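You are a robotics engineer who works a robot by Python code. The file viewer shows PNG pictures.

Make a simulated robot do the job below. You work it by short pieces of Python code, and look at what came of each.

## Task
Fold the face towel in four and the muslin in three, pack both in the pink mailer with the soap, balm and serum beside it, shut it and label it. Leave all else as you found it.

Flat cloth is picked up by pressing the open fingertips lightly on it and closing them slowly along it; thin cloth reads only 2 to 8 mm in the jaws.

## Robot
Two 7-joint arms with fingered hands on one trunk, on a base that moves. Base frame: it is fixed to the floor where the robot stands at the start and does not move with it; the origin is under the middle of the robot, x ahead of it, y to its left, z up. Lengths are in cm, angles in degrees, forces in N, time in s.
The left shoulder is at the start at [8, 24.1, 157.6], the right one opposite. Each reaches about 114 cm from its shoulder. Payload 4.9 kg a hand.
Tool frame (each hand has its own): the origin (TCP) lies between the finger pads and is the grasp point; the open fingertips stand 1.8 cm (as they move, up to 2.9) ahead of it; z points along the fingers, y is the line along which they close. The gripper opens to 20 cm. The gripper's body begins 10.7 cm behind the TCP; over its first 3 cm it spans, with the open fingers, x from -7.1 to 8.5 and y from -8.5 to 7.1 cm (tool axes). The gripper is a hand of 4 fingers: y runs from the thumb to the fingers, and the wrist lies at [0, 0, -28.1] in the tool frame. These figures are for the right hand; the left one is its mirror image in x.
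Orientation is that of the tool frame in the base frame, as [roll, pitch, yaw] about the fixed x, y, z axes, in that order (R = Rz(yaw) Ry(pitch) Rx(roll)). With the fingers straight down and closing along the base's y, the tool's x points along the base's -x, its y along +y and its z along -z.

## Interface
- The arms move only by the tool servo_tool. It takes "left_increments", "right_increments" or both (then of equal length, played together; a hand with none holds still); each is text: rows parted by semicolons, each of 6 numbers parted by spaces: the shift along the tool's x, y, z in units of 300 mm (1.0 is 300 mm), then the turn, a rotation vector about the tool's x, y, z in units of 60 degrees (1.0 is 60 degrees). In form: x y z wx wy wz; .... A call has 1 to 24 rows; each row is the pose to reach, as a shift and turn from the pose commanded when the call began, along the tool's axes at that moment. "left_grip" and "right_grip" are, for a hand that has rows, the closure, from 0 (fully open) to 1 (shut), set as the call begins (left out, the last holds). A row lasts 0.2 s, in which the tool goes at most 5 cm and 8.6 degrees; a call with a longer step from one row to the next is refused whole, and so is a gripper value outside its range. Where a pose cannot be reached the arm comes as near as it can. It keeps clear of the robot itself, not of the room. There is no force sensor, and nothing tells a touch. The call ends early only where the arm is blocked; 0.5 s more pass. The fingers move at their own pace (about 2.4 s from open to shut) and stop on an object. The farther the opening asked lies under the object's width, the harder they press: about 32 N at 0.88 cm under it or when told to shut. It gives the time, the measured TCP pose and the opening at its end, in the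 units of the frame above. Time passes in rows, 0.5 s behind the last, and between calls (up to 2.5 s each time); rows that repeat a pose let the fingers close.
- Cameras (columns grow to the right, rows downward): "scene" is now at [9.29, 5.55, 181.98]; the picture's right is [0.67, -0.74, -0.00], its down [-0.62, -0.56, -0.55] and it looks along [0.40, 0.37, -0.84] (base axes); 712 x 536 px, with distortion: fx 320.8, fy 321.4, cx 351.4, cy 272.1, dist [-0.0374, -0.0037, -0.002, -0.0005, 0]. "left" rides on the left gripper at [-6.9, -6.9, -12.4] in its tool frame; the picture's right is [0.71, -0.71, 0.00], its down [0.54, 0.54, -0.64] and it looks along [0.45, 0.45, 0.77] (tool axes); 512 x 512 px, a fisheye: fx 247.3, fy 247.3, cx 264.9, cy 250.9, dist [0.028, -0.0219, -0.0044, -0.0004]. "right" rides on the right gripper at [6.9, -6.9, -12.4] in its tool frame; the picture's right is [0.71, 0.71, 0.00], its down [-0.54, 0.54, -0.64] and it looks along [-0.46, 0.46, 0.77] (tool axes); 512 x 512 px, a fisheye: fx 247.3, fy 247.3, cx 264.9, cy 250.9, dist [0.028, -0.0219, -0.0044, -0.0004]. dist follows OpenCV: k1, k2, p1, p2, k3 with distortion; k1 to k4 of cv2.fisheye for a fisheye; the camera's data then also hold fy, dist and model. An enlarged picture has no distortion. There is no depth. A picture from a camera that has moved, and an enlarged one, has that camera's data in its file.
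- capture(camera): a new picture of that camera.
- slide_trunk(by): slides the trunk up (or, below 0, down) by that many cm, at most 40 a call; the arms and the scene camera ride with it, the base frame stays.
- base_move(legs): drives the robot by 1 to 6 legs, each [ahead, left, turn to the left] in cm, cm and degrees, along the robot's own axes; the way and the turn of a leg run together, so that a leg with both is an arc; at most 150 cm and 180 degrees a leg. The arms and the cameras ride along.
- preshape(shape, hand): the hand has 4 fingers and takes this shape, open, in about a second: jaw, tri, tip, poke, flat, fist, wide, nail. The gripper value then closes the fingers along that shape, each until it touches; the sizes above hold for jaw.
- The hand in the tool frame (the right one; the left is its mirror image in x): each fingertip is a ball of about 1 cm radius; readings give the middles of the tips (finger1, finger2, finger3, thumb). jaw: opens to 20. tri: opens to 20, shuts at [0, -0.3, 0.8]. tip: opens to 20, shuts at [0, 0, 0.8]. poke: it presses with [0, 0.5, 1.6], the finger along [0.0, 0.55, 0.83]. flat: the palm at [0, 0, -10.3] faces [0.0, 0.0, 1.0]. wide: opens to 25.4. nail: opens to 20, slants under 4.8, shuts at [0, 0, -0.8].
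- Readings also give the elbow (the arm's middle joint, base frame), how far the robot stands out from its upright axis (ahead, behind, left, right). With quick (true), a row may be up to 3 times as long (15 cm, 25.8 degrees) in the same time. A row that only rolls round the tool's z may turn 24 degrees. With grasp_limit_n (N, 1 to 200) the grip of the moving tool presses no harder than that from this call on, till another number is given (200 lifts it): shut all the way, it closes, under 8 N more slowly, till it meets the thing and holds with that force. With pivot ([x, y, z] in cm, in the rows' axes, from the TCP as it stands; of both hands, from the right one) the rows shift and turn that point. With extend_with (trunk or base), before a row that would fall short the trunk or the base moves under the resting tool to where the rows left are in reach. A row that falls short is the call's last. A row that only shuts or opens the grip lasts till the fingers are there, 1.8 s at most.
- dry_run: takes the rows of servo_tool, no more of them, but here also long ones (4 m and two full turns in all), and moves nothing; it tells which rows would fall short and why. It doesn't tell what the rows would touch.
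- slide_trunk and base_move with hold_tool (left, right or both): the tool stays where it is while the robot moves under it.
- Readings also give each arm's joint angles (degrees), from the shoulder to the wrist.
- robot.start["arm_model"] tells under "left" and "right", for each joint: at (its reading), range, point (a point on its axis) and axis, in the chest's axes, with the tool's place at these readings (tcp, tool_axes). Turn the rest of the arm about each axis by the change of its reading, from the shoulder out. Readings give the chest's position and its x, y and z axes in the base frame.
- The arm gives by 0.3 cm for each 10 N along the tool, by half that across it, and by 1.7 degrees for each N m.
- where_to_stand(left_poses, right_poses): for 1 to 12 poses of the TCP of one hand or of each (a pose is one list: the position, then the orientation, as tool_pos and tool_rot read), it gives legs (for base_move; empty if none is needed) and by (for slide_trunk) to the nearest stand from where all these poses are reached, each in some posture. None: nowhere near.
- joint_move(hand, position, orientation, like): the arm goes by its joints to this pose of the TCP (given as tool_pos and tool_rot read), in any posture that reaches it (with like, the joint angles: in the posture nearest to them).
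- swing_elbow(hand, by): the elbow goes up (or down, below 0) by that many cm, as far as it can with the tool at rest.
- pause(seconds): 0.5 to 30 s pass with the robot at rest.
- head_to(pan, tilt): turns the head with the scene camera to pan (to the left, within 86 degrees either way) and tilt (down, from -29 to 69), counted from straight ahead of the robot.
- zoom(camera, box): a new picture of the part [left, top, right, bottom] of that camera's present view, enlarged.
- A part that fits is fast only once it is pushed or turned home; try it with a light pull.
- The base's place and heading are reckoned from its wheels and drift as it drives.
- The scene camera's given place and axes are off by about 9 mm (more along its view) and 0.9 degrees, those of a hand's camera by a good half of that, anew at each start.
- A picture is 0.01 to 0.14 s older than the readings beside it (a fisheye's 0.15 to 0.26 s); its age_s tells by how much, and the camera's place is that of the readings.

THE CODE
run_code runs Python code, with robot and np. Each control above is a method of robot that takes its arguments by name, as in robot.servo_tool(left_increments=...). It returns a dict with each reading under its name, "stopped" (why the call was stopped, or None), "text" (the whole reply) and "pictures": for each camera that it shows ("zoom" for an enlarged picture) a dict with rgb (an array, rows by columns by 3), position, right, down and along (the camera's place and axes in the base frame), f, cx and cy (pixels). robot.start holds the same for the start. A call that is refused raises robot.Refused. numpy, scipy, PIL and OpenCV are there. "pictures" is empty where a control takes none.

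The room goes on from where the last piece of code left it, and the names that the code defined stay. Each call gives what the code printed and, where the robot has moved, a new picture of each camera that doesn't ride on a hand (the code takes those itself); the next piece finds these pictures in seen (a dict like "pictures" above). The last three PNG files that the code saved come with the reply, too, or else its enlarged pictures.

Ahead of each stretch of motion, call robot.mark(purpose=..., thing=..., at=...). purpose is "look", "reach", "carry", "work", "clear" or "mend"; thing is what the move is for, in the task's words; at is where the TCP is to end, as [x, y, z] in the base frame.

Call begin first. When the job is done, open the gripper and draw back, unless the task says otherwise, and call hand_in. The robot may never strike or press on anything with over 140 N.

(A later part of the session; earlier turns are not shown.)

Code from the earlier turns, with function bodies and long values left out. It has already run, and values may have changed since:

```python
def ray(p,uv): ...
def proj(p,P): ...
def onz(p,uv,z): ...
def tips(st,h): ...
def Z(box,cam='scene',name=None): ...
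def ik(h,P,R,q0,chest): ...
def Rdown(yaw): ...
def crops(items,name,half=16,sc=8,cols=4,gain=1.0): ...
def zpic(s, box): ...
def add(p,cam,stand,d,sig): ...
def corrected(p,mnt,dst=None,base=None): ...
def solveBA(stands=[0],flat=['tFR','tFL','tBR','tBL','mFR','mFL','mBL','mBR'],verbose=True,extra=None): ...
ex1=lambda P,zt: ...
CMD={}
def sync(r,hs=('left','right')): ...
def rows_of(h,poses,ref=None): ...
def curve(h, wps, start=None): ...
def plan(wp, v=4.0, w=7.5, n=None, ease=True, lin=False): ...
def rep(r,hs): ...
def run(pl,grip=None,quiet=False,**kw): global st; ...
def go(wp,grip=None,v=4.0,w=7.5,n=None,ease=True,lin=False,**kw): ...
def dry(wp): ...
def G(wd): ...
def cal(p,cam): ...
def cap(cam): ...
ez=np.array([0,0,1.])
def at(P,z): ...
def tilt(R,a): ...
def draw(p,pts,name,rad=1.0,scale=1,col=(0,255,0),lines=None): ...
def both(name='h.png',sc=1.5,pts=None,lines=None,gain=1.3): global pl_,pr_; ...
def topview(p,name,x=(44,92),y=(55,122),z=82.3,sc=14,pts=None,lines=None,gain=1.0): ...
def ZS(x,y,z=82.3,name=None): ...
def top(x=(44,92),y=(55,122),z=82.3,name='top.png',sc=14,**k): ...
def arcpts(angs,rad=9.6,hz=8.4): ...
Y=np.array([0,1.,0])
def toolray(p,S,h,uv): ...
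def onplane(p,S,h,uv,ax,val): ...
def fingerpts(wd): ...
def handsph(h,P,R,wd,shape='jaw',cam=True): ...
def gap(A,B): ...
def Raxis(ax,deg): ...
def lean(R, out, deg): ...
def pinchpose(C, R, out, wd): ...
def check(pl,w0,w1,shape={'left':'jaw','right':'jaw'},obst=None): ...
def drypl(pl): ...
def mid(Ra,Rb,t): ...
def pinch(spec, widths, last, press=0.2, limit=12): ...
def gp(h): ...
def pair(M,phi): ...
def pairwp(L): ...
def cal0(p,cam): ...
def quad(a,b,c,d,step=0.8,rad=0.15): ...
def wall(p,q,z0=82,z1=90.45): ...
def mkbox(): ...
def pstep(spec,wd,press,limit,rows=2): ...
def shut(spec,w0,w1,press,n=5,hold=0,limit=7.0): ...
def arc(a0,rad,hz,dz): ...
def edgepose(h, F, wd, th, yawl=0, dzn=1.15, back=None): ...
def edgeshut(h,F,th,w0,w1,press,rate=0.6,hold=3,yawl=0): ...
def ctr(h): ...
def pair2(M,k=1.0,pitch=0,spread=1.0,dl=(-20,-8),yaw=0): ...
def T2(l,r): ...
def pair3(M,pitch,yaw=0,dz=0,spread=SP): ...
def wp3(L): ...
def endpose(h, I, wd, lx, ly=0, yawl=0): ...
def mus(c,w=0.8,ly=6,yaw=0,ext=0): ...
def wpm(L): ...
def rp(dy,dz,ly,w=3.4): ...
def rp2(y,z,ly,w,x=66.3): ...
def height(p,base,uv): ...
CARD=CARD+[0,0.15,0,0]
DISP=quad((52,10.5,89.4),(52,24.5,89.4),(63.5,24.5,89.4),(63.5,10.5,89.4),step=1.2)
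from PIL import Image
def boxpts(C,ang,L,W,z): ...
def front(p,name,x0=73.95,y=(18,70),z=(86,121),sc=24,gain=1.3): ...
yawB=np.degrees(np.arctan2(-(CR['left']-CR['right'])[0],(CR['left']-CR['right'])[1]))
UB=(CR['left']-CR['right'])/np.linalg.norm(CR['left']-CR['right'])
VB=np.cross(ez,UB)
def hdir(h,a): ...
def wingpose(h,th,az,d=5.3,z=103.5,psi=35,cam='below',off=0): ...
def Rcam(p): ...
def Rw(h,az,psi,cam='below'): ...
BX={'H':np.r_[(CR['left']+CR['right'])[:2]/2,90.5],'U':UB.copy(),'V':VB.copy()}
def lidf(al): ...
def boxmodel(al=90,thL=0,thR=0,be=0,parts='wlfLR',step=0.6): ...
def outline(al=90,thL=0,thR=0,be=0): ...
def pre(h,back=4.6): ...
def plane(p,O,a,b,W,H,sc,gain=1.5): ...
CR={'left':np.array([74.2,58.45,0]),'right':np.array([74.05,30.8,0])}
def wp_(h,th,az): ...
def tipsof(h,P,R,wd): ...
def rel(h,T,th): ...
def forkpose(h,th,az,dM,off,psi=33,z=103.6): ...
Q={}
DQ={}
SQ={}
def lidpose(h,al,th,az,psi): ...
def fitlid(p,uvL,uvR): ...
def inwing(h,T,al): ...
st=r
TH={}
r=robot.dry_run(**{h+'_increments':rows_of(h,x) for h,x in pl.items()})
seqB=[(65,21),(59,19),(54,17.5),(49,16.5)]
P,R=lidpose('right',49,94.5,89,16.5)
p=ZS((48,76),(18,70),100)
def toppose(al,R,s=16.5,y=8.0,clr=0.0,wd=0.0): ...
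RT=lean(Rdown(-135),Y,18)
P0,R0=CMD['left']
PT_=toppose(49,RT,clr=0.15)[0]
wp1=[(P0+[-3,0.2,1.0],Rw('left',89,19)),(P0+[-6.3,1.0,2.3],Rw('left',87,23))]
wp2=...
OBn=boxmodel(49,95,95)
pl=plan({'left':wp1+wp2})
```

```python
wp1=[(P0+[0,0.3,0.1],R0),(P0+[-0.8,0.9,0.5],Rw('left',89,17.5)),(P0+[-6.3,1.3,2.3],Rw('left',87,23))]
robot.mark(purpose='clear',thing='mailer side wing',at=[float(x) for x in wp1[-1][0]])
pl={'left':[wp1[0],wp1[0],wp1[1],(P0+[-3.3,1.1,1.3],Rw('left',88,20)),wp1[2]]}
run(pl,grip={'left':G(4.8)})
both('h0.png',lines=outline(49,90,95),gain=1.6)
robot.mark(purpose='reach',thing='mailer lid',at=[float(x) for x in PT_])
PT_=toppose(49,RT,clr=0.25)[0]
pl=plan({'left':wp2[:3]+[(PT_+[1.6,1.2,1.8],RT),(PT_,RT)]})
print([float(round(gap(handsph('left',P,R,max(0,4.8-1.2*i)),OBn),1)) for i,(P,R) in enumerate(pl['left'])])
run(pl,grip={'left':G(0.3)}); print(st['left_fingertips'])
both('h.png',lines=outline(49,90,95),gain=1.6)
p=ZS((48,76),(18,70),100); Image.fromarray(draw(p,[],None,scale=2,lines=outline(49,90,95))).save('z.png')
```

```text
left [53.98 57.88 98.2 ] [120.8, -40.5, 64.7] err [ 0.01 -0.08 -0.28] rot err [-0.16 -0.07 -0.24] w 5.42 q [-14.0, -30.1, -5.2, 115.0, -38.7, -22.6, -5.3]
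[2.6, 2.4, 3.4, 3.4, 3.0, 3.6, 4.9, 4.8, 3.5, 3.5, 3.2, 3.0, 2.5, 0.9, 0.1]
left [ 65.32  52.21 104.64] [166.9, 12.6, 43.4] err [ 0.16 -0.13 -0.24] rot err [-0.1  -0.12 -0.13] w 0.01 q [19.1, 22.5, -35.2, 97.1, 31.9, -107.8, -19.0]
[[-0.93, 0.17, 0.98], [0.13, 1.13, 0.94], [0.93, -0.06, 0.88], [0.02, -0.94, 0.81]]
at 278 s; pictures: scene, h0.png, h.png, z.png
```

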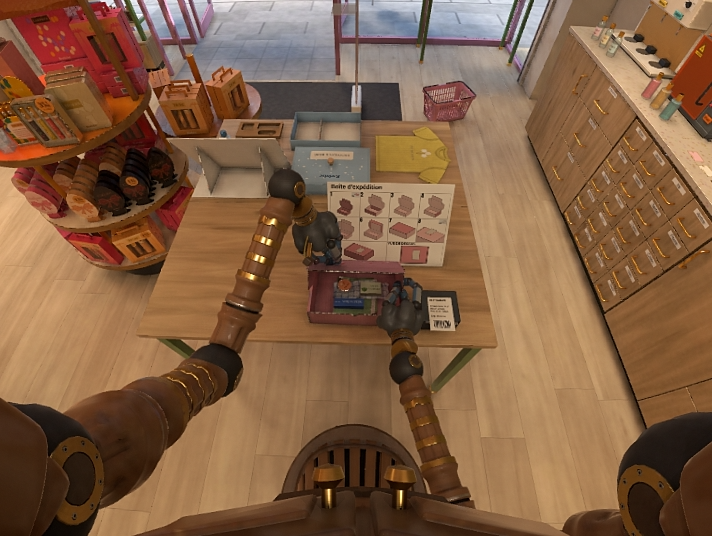

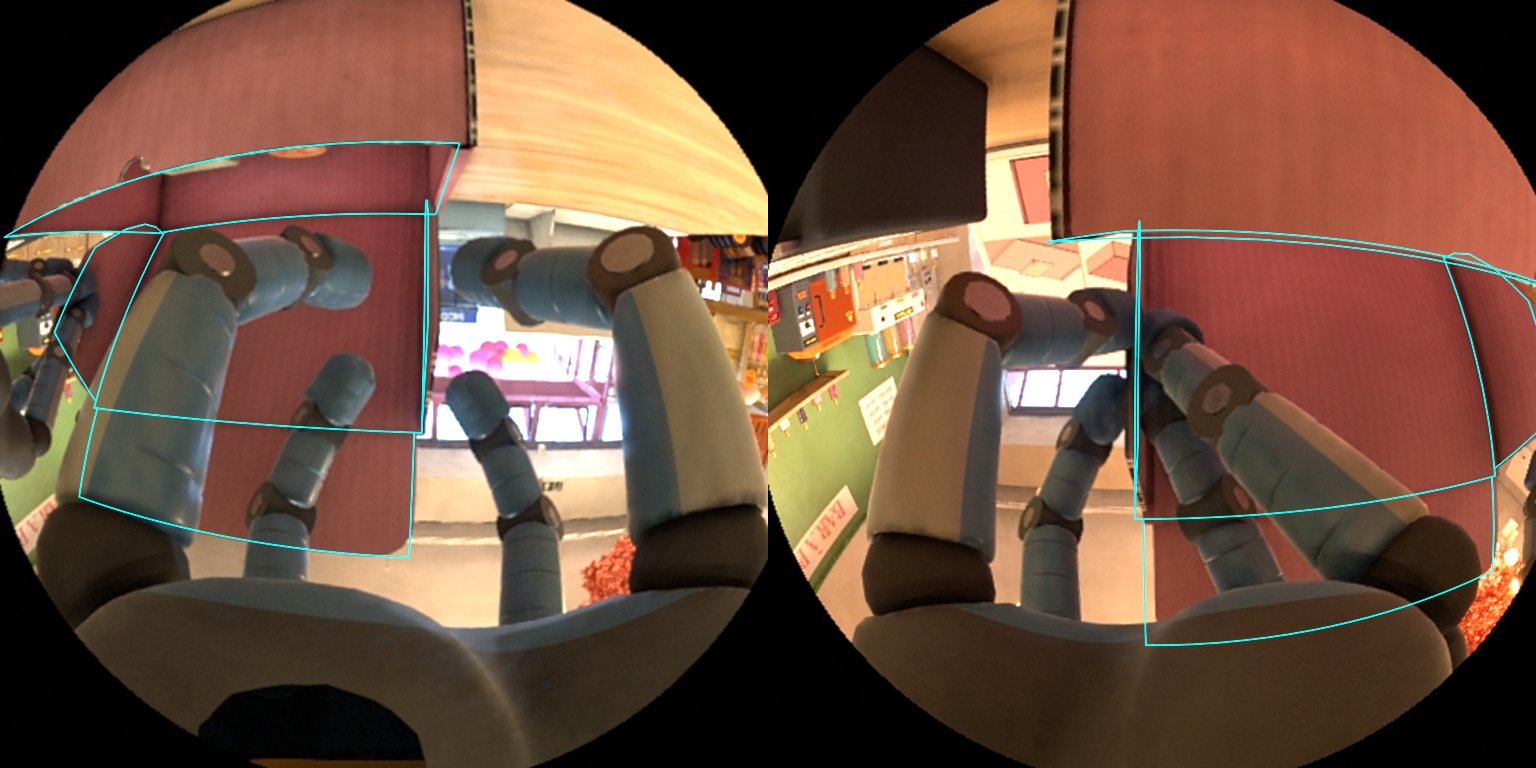

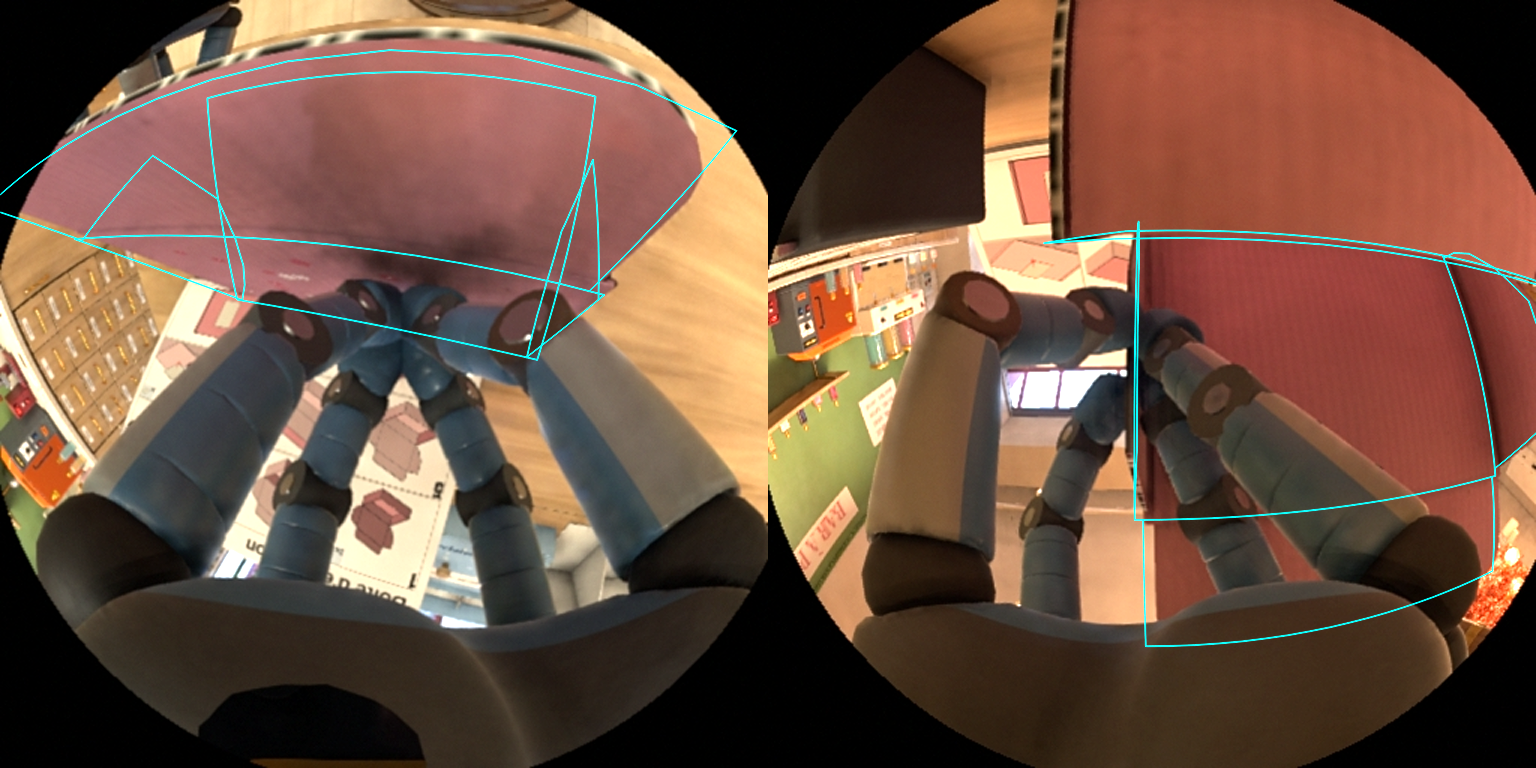

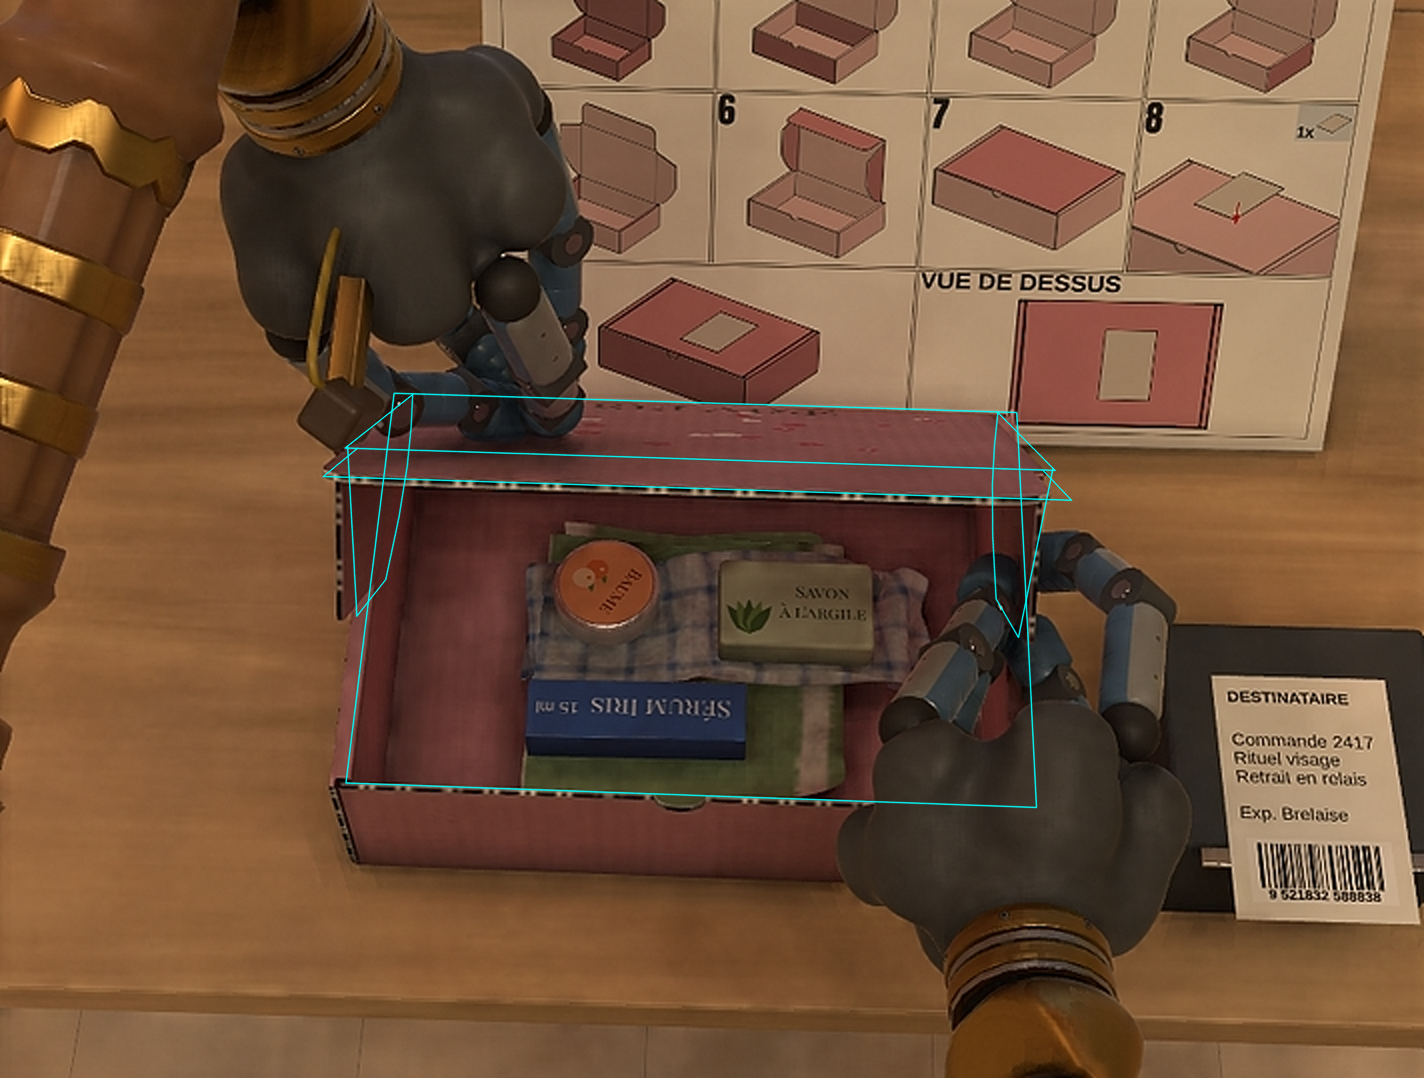

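```python
for n_,u in dict(FL=(334,781),a=(420,785),notchL=(655,795),notchR=(706,797),b=(865,804)).items(): print(n_,onz(p,(np.array(u)-0.5)/2,90.55))
for n_,u in dict(FLb=(358,864),Fb=(835,881)).items(): print(n_,onz(p,(np.array(u)-0.5)/2,82))
def setbox(Hx,Hy,yaw):
    global UB,VB
    UB=np.array([-np.sin(np.radians(yaw)),np.cos(np.radians(yaw)),0]); VB=np.cross(ez,UB)
    BX.update(H=np.array([Hx,Hy,90.55]),U=UB,V=VB); CR['left']=at(BX['H']+13.83*UB,0); CR['right']=at(BX['H']-13.83*UB,0)
print(BX,yawB)
setbox(74.25,44.95,-1.3)
Image.fromarray(draw(p,[],None,scale=2,lines=outline(48.5,89,90))).save('z.png')
both('h.png',lines=outline(48.5,89,90),gain=1.6)
```

```text
FL [54.1  60.12 90.55]
a [54.   56.42 90.55]
notchL [53.78 46.38 90.55]
notchR [53.74 44.21 90.55]
b [53.57 37.46 90.55]
FLb [53.99 60.04 82.  ]
Fb [53.69 38.23 82.  ]
{'H': array([74.12, 44.62, 90.55]), 'U': array([0.01, 1.  , 0.  ]), 'V': array([-1.  ,  0.01,  0.  ])} -0.8318221993697261
at 278 s; pictures: z.png, h.png
```

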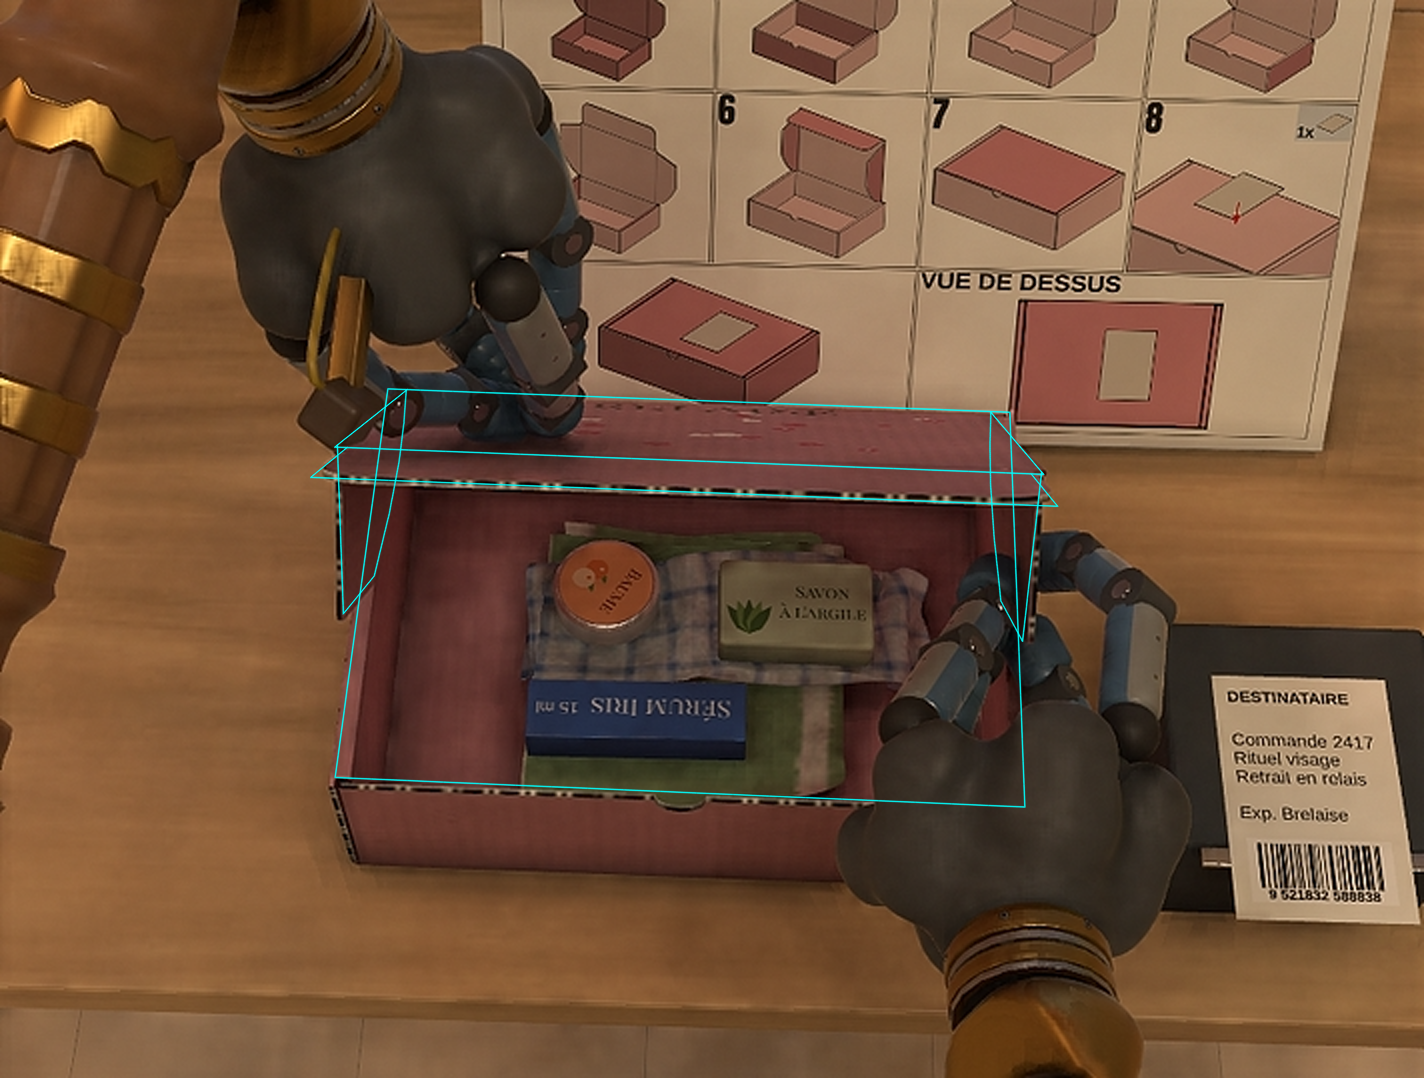

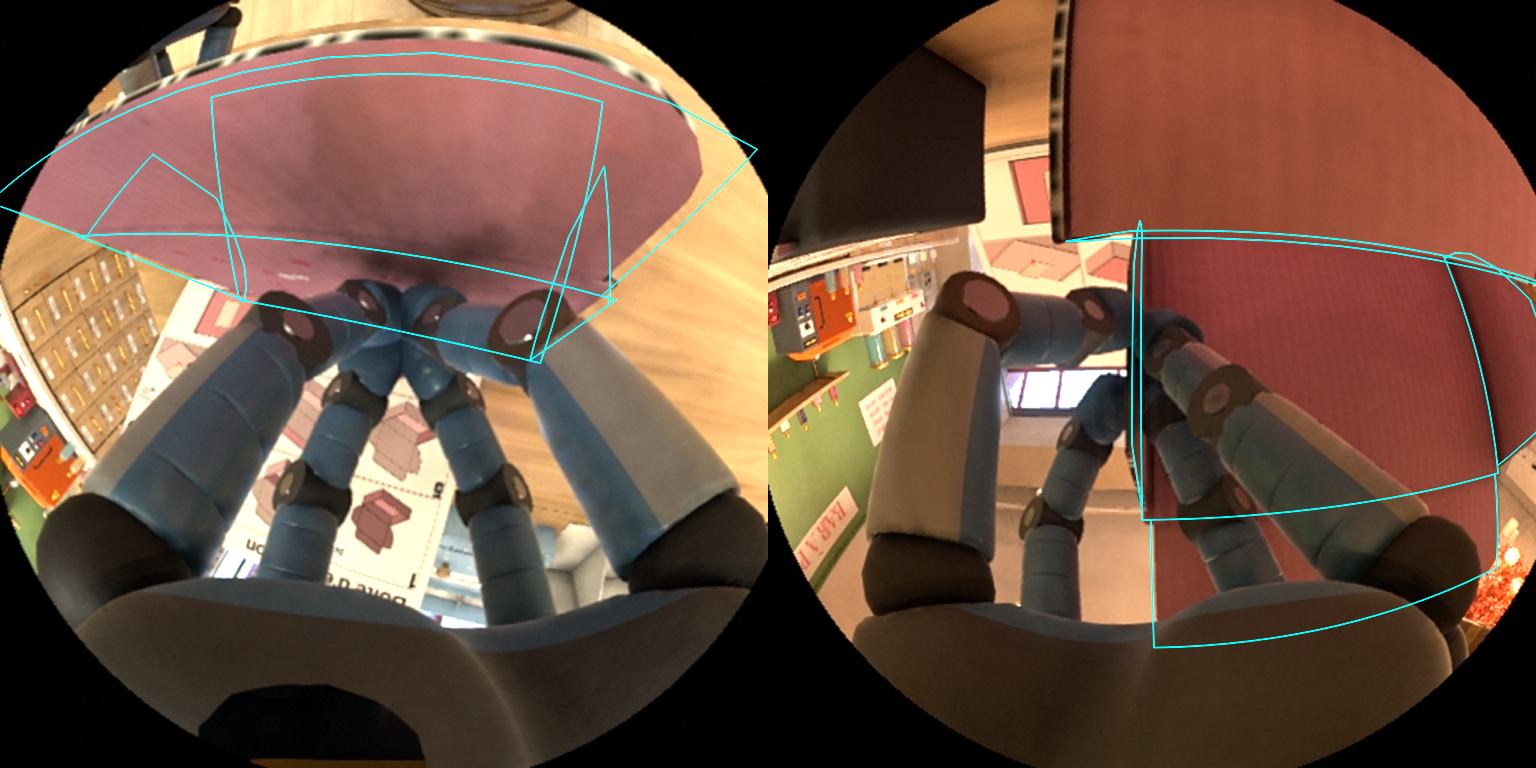

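```python
LL=20.05; YF=-6.5
def flapf(al,be):
    e,n=lidf(al); b=np.radians(be); return BX['H']+LL*e, e*np.cos(b)+n*np.sin(b), e*np.sin(b)-n*np.cos(b)  # crease, along, outer normal
def Rp(psi): return Rw('right',90,psi)
def flappinch(al,be,psi,d=5.4):
    K,f,o=flapf(al,be); R=Rp(psi); return (K+d*f+YF*UB-0.8*R[:,2],R)
def flappush(al,be,psi,d=5.7,wd=3.5):
    K,f,o=flapf(al,be); R=Rp(psi); up=-(R[:,0]-R[:,1])/2**.5
    return (K+d*f+1.05*o+YF*UB-0.8*R[:,2]-up*(wd/2+1)*0.7071,R)
P0,R0=CMD['right']; AL=49
PF,RF=flappinch(AL,0,36); K,f,o=flapf(AL,0)
wp=[(P0+[-0.8,-0.4,0.4],Rw('right',89,17.5)),(P0+[-6.3,-0.6,2.5],Rw('right',89,22)),(np.array([50.5,35,106.]),Rp(30)),(PF+5.2*f+[0,0,-0.8],RF),(PF+3.6*f,RF)]
pl=plan({'right':wp}); OBn=boxmodel(AL,90,90)
print([float(round(gap(handsph('right',P,R,5),OBn),1)) for P,R in pl['right']]); print([np.round(P,1).tolist() for P,R in pl['right']])
SL=handsph('left',*CMD['left'],0)
for nm,(P,R),w,al,be in [('pre',wp[-1],5,AL,0),('pinch',(PF,RF),4,AL,0),('40',flappinch(AL,40,5),1,AL,40),('80',flappinch(AL,80,-12),1,AL,80),('push100',flappush(AL,100,15),3.5,AL,100),('35',flappush(35,104,20),3.5,35,104),('24',flappush(24,104,25,4.2),3.5,24,104)]:
    S=handsph('right',P,R,w); SL=handsph('left',*toppose(al,RT),0)
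    print(nm,np.round(P,1),'left %.1f'%gap(S,SL),'walls %.1f'%gap(S,boxmodel(al,parts='w')),'wings %.1f'%gap(S,boxmodel(al,90,90,parts='LR')),'disp %.1f'%gap(S,DISP),'low %.1f'%(S[:,2]-S[:,3]).min())
drypl(plan({'right':wp+[(PF,RF),flappinch(AL,40,5),flappinch(AL,80,-12),flappush(AL,100,15),flappush(35,104,20),flappush(24,104,25,4.2)]}))
```

```text
[0.2, 0.8, 3.3, 5.0, 3.0, 1.4, 2.2, 1.3]
[[59.0, 32.5, 96.7], [55.3, 32.4, 97.9], [52.8, 32.6, 99.9], [51.0, 33.9, 103.4], [50.6, 35.5, 107.0], [51.5, 37.6, 111.1], [53.2, 38.9, 113.3], [54.4, 38.9, 112.9]]
pre [ 54.4  38.9 112.9] left 8.5 walls 18.6 wings 9.4 disp 22.9 low 109.3
pinch [ 56.8  38.8 110.2] left 7.4 walls 16.3 wings 6.6 disp 20.8 low 106.9
40 [ 54.8  38.9 106.6] left 10.0 walls 11.7 wings 6.9 disp 15.8 low 95.6
80 [ 55.5  38.9 102.7] left 11.3 walls 5.9 wings 5.0 disp 11.7 low 88.0
push100 [ 55.3  38.9 100.2] left 10.2 walls 5.9 wings 4.4 disp 11.3 low 91.9
35 [53.2 38.9 95.6] left 9.9 walls 1.6 wings 4.5 disp 10.2 low 88.6
24 [52.5 38.9 93.3] left 8.6 walls 0.3 wings 4.4 disp 10.2 low 87.8
every row is in reach
at 278 s; pictures: scene
```

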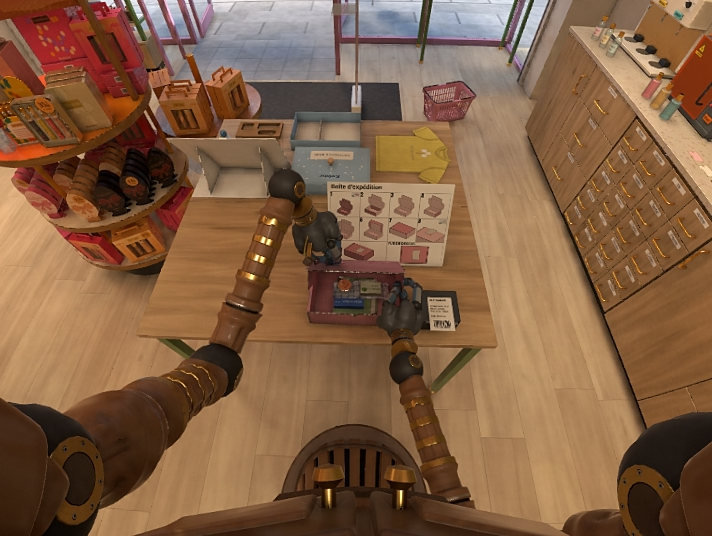

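```python
YF=-3.0
PF,RF=flappinch(AL,0,36)
wp=[(P0+[-0.8,-0.3,0.4],Rw('right',89,17.5)),(P0+[-6.3,-0.4,2.5],Rw('right',89,22)),(np.array([49.8,36.5,106.]),Rp(30)),(PF+5.8*f+[0,0,-0.9],RF),(PF+3.8*f,RF)]
pl=plan({'right':wp},v=3.5)
print([float(round(gap(handsph('right',P,R,5),np.vstack([OBn,handsph('left',*CMD['left'],0)])),1)) for P,R in pl['right']])
robot.mark(purpose='clear',thing='mailer side wing',at=[float(x) for x in wp[1][0]])
r=robot.servo_tool(right_increments='0 0 0 0 0 0',right_grip=G(5)); st=r; print(r['right_fingertips'])
robot.mark(purpose='reach',thing='mailer front flap',at=[float(x) for x in PF])
run(pl); print(st['right_fingertips'])
both('h.png',lines=outline(49,89,89),gain=1.6)
p=ZS((48,76),(18,70),100); Image.fromarray(draw(p,[],None,scale=2,lines=outline(49,89,89))).save('z.png')
```

```text
[0.0, 0.2, 2.2, 4.7, 5.2, 3.7, 2.2, 2.5, 2.2, 1.3]
[[3.37, -0.1, 0.85], [0.03, 3.45, 0.73], [-4.16, -0.04, 0.82], [0.06, -3.76, 0.8]]
right [ 54.15  42.42 113.06] [135.6, 34.6, 119.4] err [-0.2   0.02 -0.04] rot err [0.33 0.02 0.35] w 5.02 q [-7.8, -15.8, -30.0, 132.3, -37.4, -71.6, -13.5]
[[3.34, -0.07, 0.8], [0.03, 3.45, 0.73], [-3.54, -0.05, 0.83], [0.0, -3.49, 0.82]]
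at 282 s; pictures: scene, h.png, z.png
```

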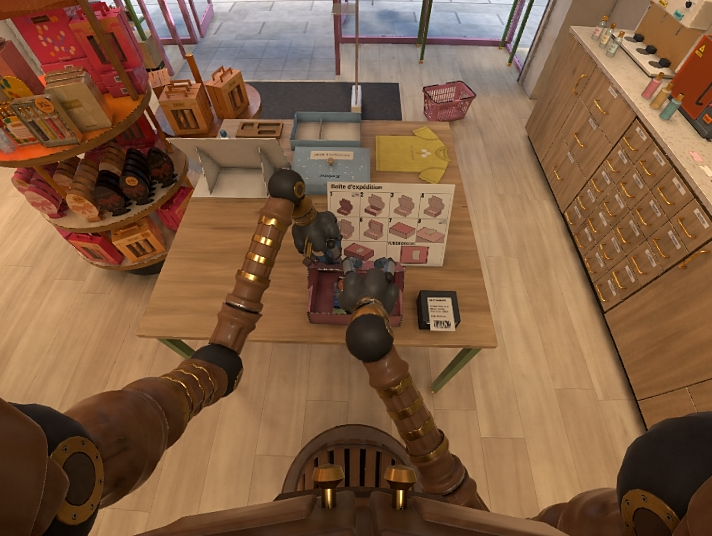

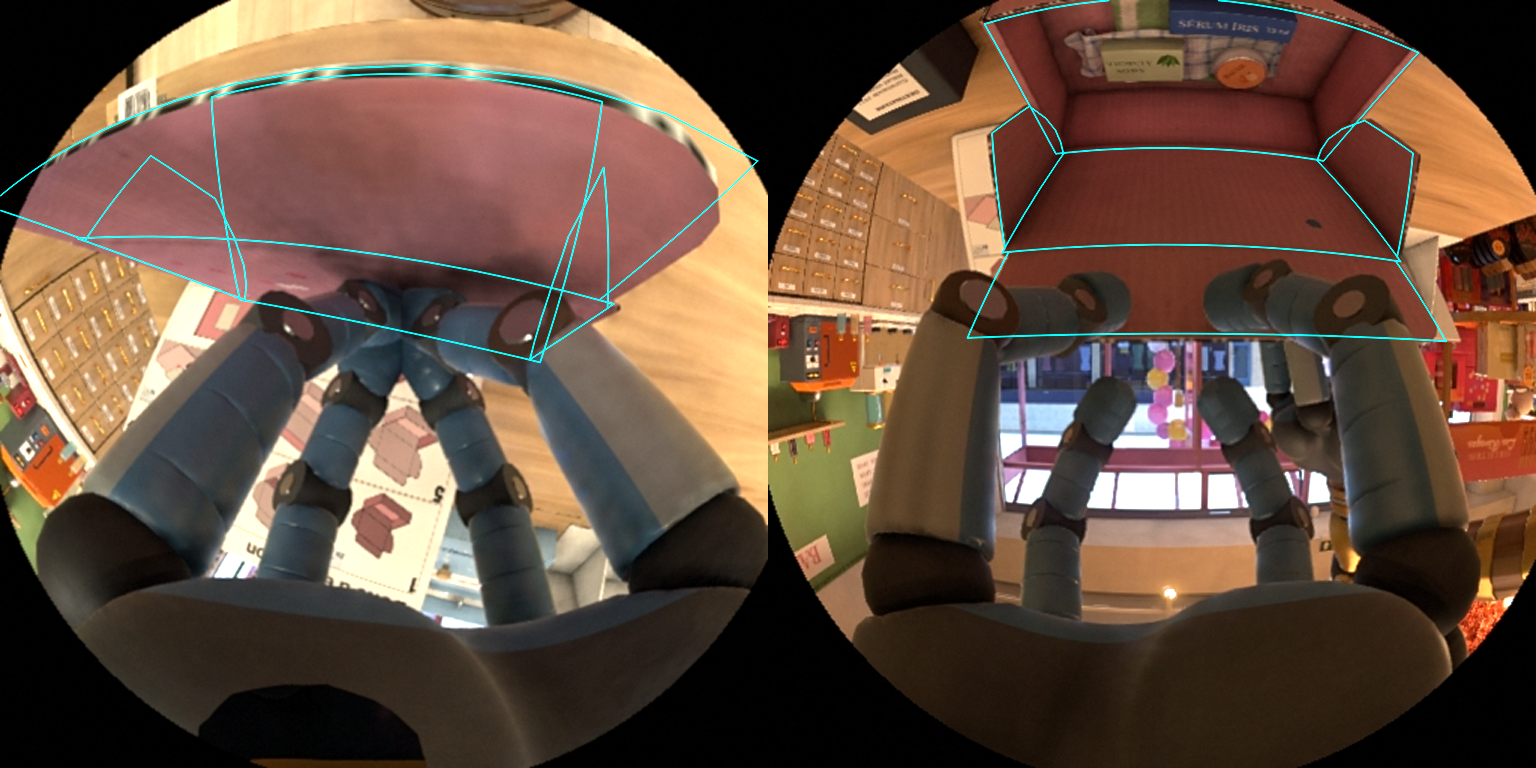

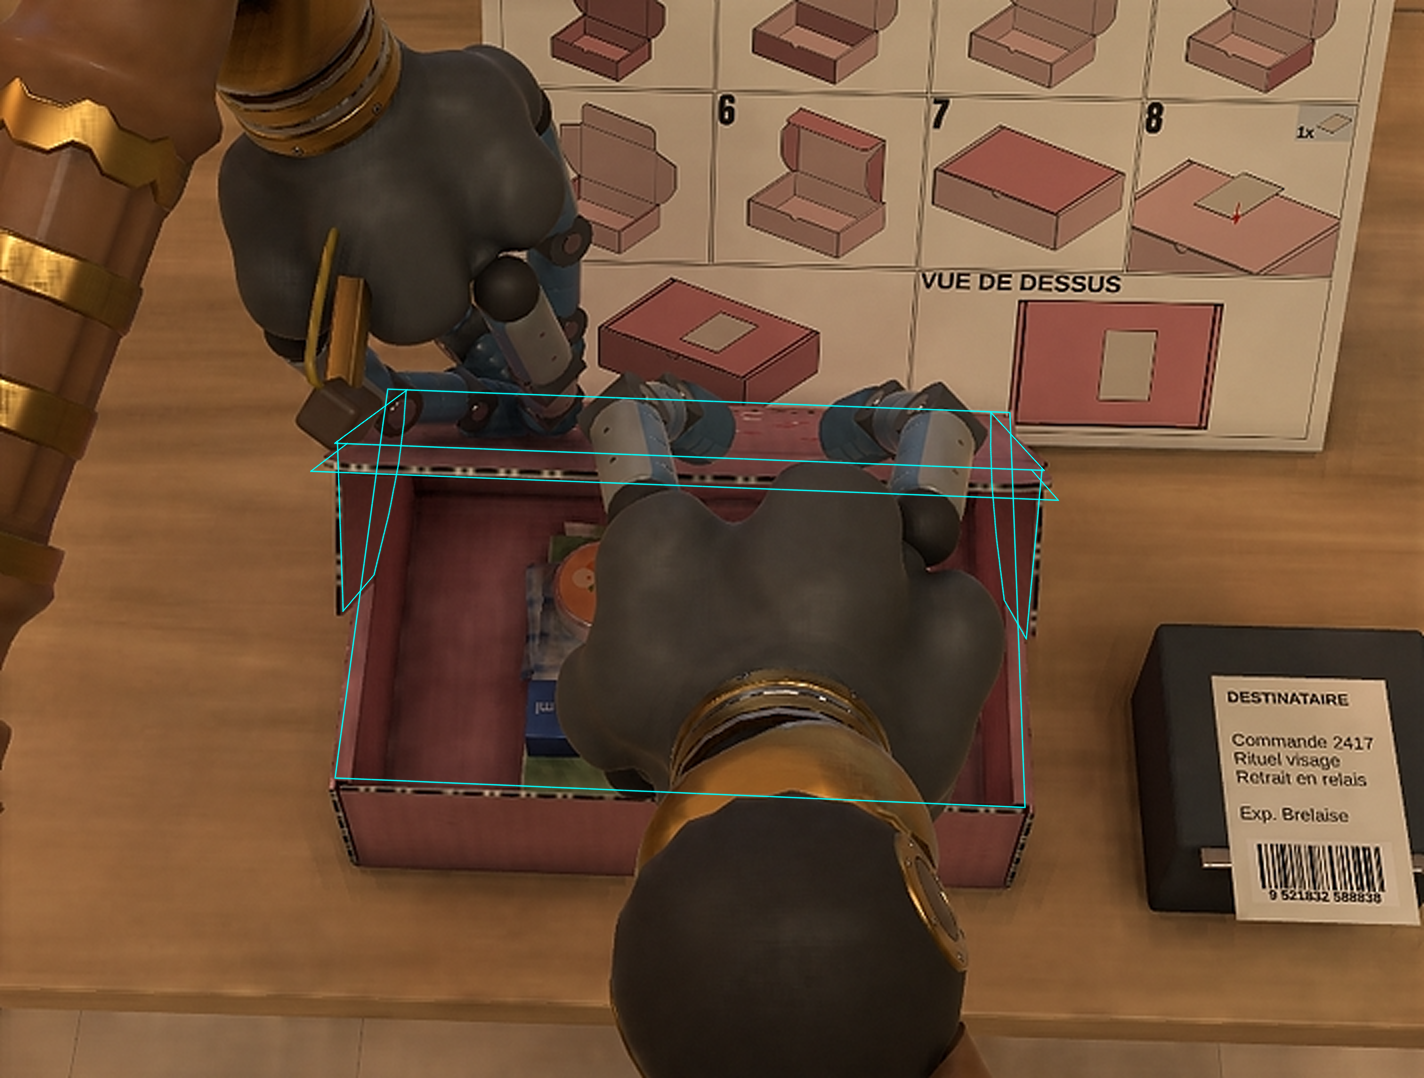

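```python
z=cal(Z([330,115,400,185],'right'),'right'); Image.fromarray(np.clip(z['rgb']*2.2,0,255).astype(np.uint8)).save('z1.png')
Rr=cal(pr_,'right'); o_,d_=ray(Rr,(np.array([1313-768,223]))/1.5); e,n=lidf(49.5); t=((BX['H']-o_)@n)/(d_@n); S_=o_+t*d_; print(S_,(S_-BX['H'])@e)
T=tips(st,'left'); print(np.round(T,2),[( -(t-BX['H'])@n).round(2) for t in T],st['left_tool_pos'],st['left_fingertips'])
for nm,u in dict(tipL=(1415,152),tipR=(992,133),cL=(1400,261),cR=(1004,251)).items():
    pass
def fital(pic,uvs,pts_fn,rng=np.arange(0,90,0.25)):
    return min((np.linalg.norm(proj(pic,pts_fn(a))-np.array(uvs),axis=1).mean(),a) for a in rng)
print(fital(Rr,(np.array([[1415-768,152],[992-768,133]]))/1.5,lambda a:[outline(a,89,89)[3][5],outline(a,89,89)[4][5]]))
```

```text
[ 64.2   53.24 102.53] 15.7604076288351
[[ 64.81  51.2  103.99]
 [ 66.24  51.27 104.01]
 [ 65.97  52.63 103.63]
 [ 64.7   52.63 103.7 ]] [np.float64(1.45), np.float64(2.54), np.float64(2.07), np.float64(1.15)] [65.35, 52.24, 104.68] [[-0.93, 0.17, 0.98], [0.13, 1.13, 0.94], [0.93, -0.06, 0.88], [0.02, -0.94, 0.81]]
(np.float64(1.2394380091800163), np.float64(49.0))
at 282 s; pictures: z1.png
```

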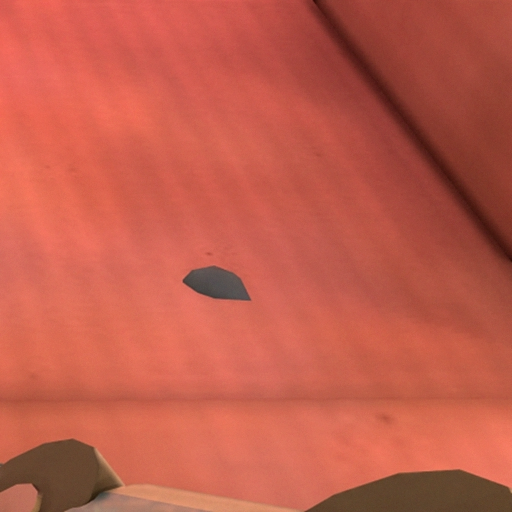

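```python
AL=49.3
PF,RF=flappinch(AL,0,37); PF=PF+[0.15,0,0.03]
robot.mark(purpose='reach',thing='mailer front flap',at=[float(x) for x in PF])
go({'right':[(PF,RF)]},grip={'right':G(3.2)},n=3)
r=robot.servo_tool(right_increments='0 0 0 0 0 0',right_grip=1,grasp_limit_n=10); st=r; print(r['right_width'],r['right_fingertips'])
K,f,o=flapf(AL,0); T=tips(st,'right'); print(np.round([[(t-K)@f,(t-K)@o] for t in T],2))
assert np.abs(np.array(r['right_fingertips'])[:,:2]).max()<2.3
def fp(al,be,psi): 
    P,R=flappinch(al,be,psi); return (P+[0.12,0,0.02],R)
robot.mark(purpose='work',thing='mailer front flap',at=[float(x) for x in fp(AL,85,-14)[0]])
run(plan({'right':[fp(AL,8,29),fp(AL,18,19),fp(AL,30,9),fp(AL,45,0)]},w=6.5)); print(st['right_fingertips'])
both('h.png',lines=outline(AL,89,89,45),gain=1.6)
p=ZS((48,76),(18,70),100); Image.fromarray(draw(p,[],None,scale=2,lines=outline(AL,89,89,45))).save('z.png')
```

```text
right [ 56.76  42.1  110.22] [136.9, 34.3, 119.8] err [-0.34 -0.24 -0.14] rot err [0.04 0.1  0.02] w 3.41 q [-6.6, -13.4, -28.5, 127.3, -34.7, -69.5, -13.2]
0.54 [[1.04, 0.07, 0.75], [-0.06, 1.56, 0.78], [-1.56, 0.1, 0.59], [-0.03, -0.99, 0.72]]
[[ 5.32 -0.92]
 [ 5.67  0.88]
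 [ 5.86  0.87]
 [ 5.34 -0.92]]
right [ 54.93  42.34 106.07] [90.6, 44.8, 89.3] err [-0.12 -0.05 -0.11] rot err [0.21 0.42 0.18] w 0.54 q [-14.5, -23.2, -22.1, 105.3, -106.1, -38.0, 54.9]
[[1.12, 0.01, 0.83], [-0.35, 1.61, 0.79], [-1.68, 0.16, 0.71], [0.0, -0.91, 0.79]]
at 286 s; pictures: scene, h.png, z.png
```

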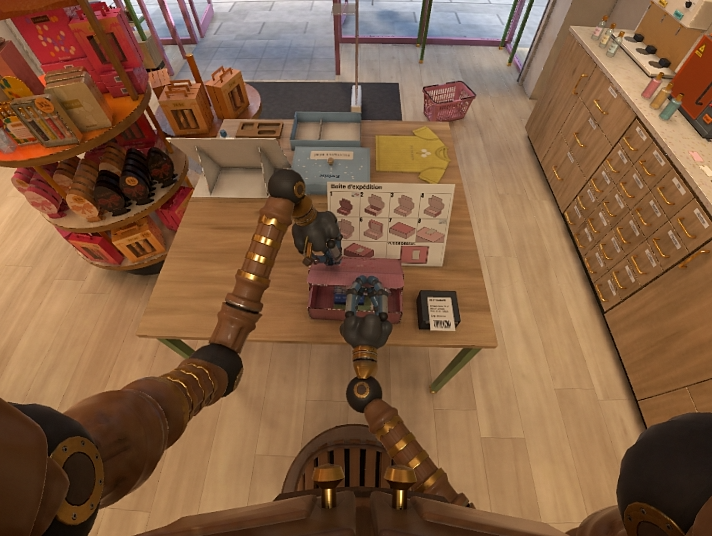

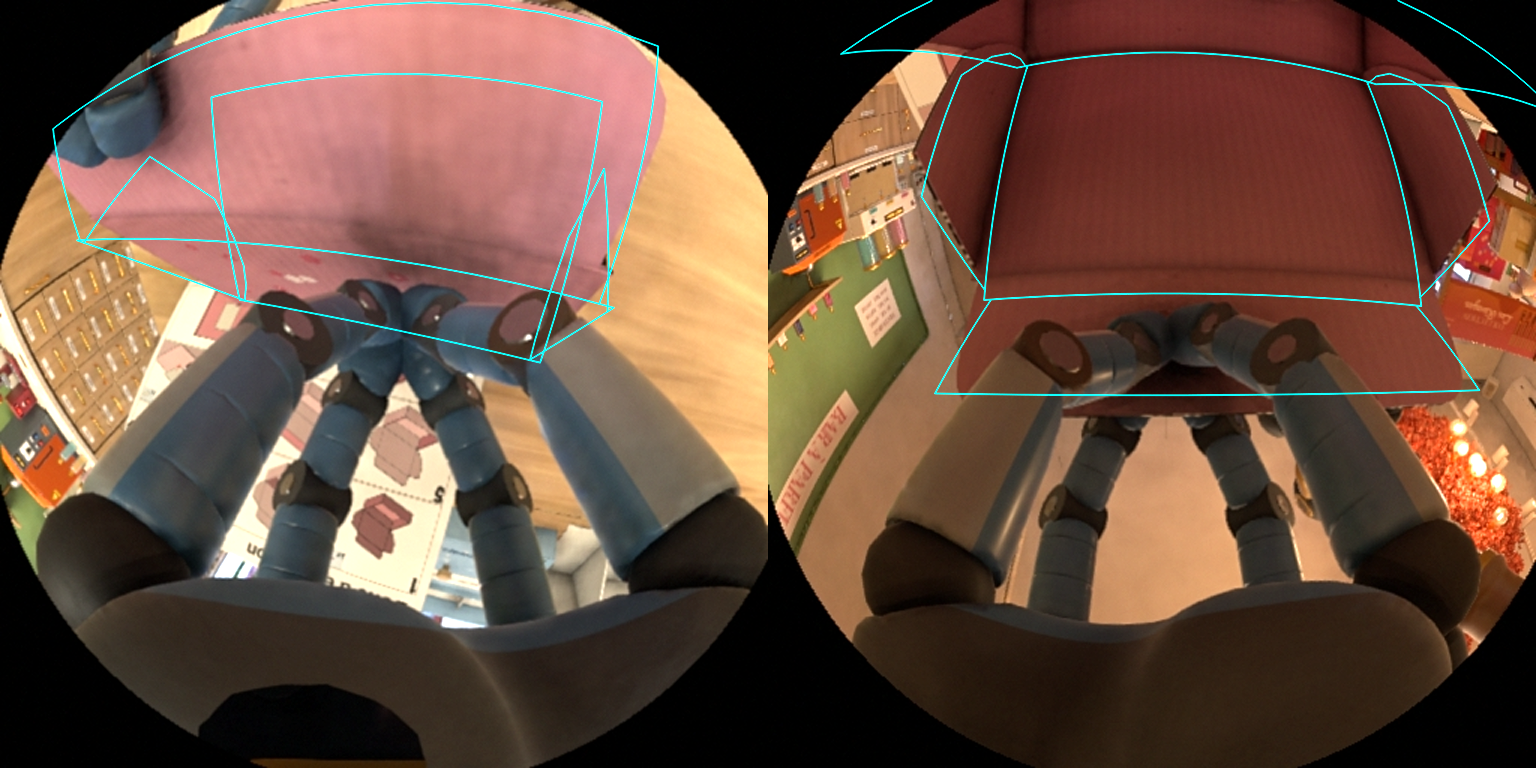

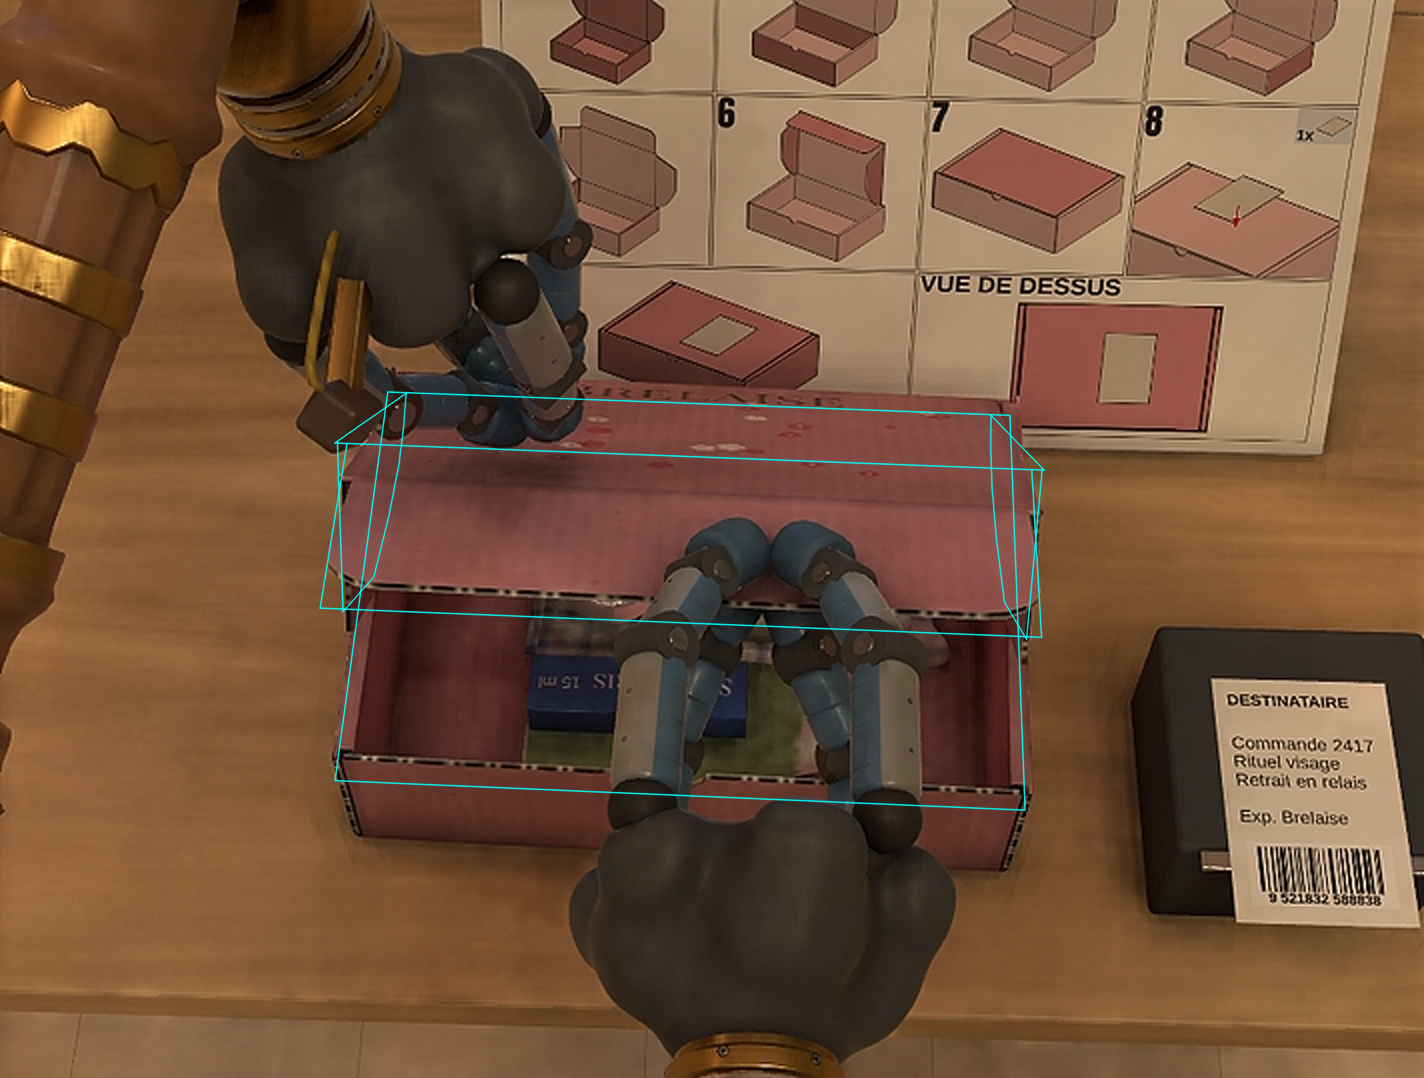

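```python
A_=onz(p,(np.array((339,754))-0.5)/2,90.55); B_=onz(p,(np.array((1028,794))-0.5)/2,90.55); A2=onz(p,(np.array((358,835))-0.5)/2,82); B2=onz(p,(np.array((1007,870))-0.5)/2,82)
print(A_,B_,A2,B2)
def boxfrom(A,B,dist=20.5):
    u=(A-B)[:2]; yaw=np.degrees(np.arctan2(-u[0],u[1])); U=np.array([-np.sin(np.radians(yaw)),np.cos(np.radians(yaw)),0]); H=(A+B)/2-dist*np.cross(ez,U); return H[0],H[1],yaw
print(boxfrom(A_,B_),boxfrom(A2,B2,20.6))
setbox(*boxfrom(A_,B_))
best=[]
for al in np.arange(30,52,0.5):
    K,f,o=flapf(al,0); best.append((np.abs((proj(p,[K+13.3*UB,K-13.3*UB])*2+0.5)[:,1]-[480,512]).mean(),al))
al=min(best)[1]; print(min(best))
best=[]
for be in np.arange(0,60,0.5):
    K,f,o=flapf(al,be); best.append((np.abs((proj(p,[K+7.8*f+11*UB,K+7.8*f-11*UB])*2+0.5)[:,1]-[588,616]).mean(),be))
be=min(best)[1]; print(min(best))
K,f,o=flapf(al,be); T=tips(st,'right'); print(np.round([[(t-K)@f,(t-K)@o] for t in T],2))
Image.fromarray(draw(p,[],None,scale=2,lines=outline(al,89,89,be))).save('z.png')
both('h.png',lines=outline(al,89,89,be),gain=1.6)
for n_,u in dict(cardBR=(1321,454),cardB=(1030,448)).items(): print(n_,onz(p,(np.array(u)-0.5)/2,82))
print(CARD[CARD[:,2]<82.5][:,:2].min(0))
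```

```text
[55.53 60.04 90.55] [54.35 30.53 90.55] [55.59 60.19 82.  ] [54.58 30.37 82.  ]
(np.float64(75.42486052821452), np.float64(44.46907683472889), np.float64(-2.2797304649285977)) (np.float64(75.6738517678851), np.float64(44.58599290082414), np.float64(-1.9412648570669135))
(np.float64(2.010546950227365), np.float64(42.0))
(np.float64(2.631764477997308), np.float64(14.0))
[[ 4.76 -1.04]
 [ 5.8   0.87]
 [ 5.79  0.77]
 [ 4.83 -0.92]]
cardBR [77.77 13.2  82.  ]
cardB [77.79 27.96 82.  ]
[78.   12.55]
at 286 s; pictures: z.png, h.png
```

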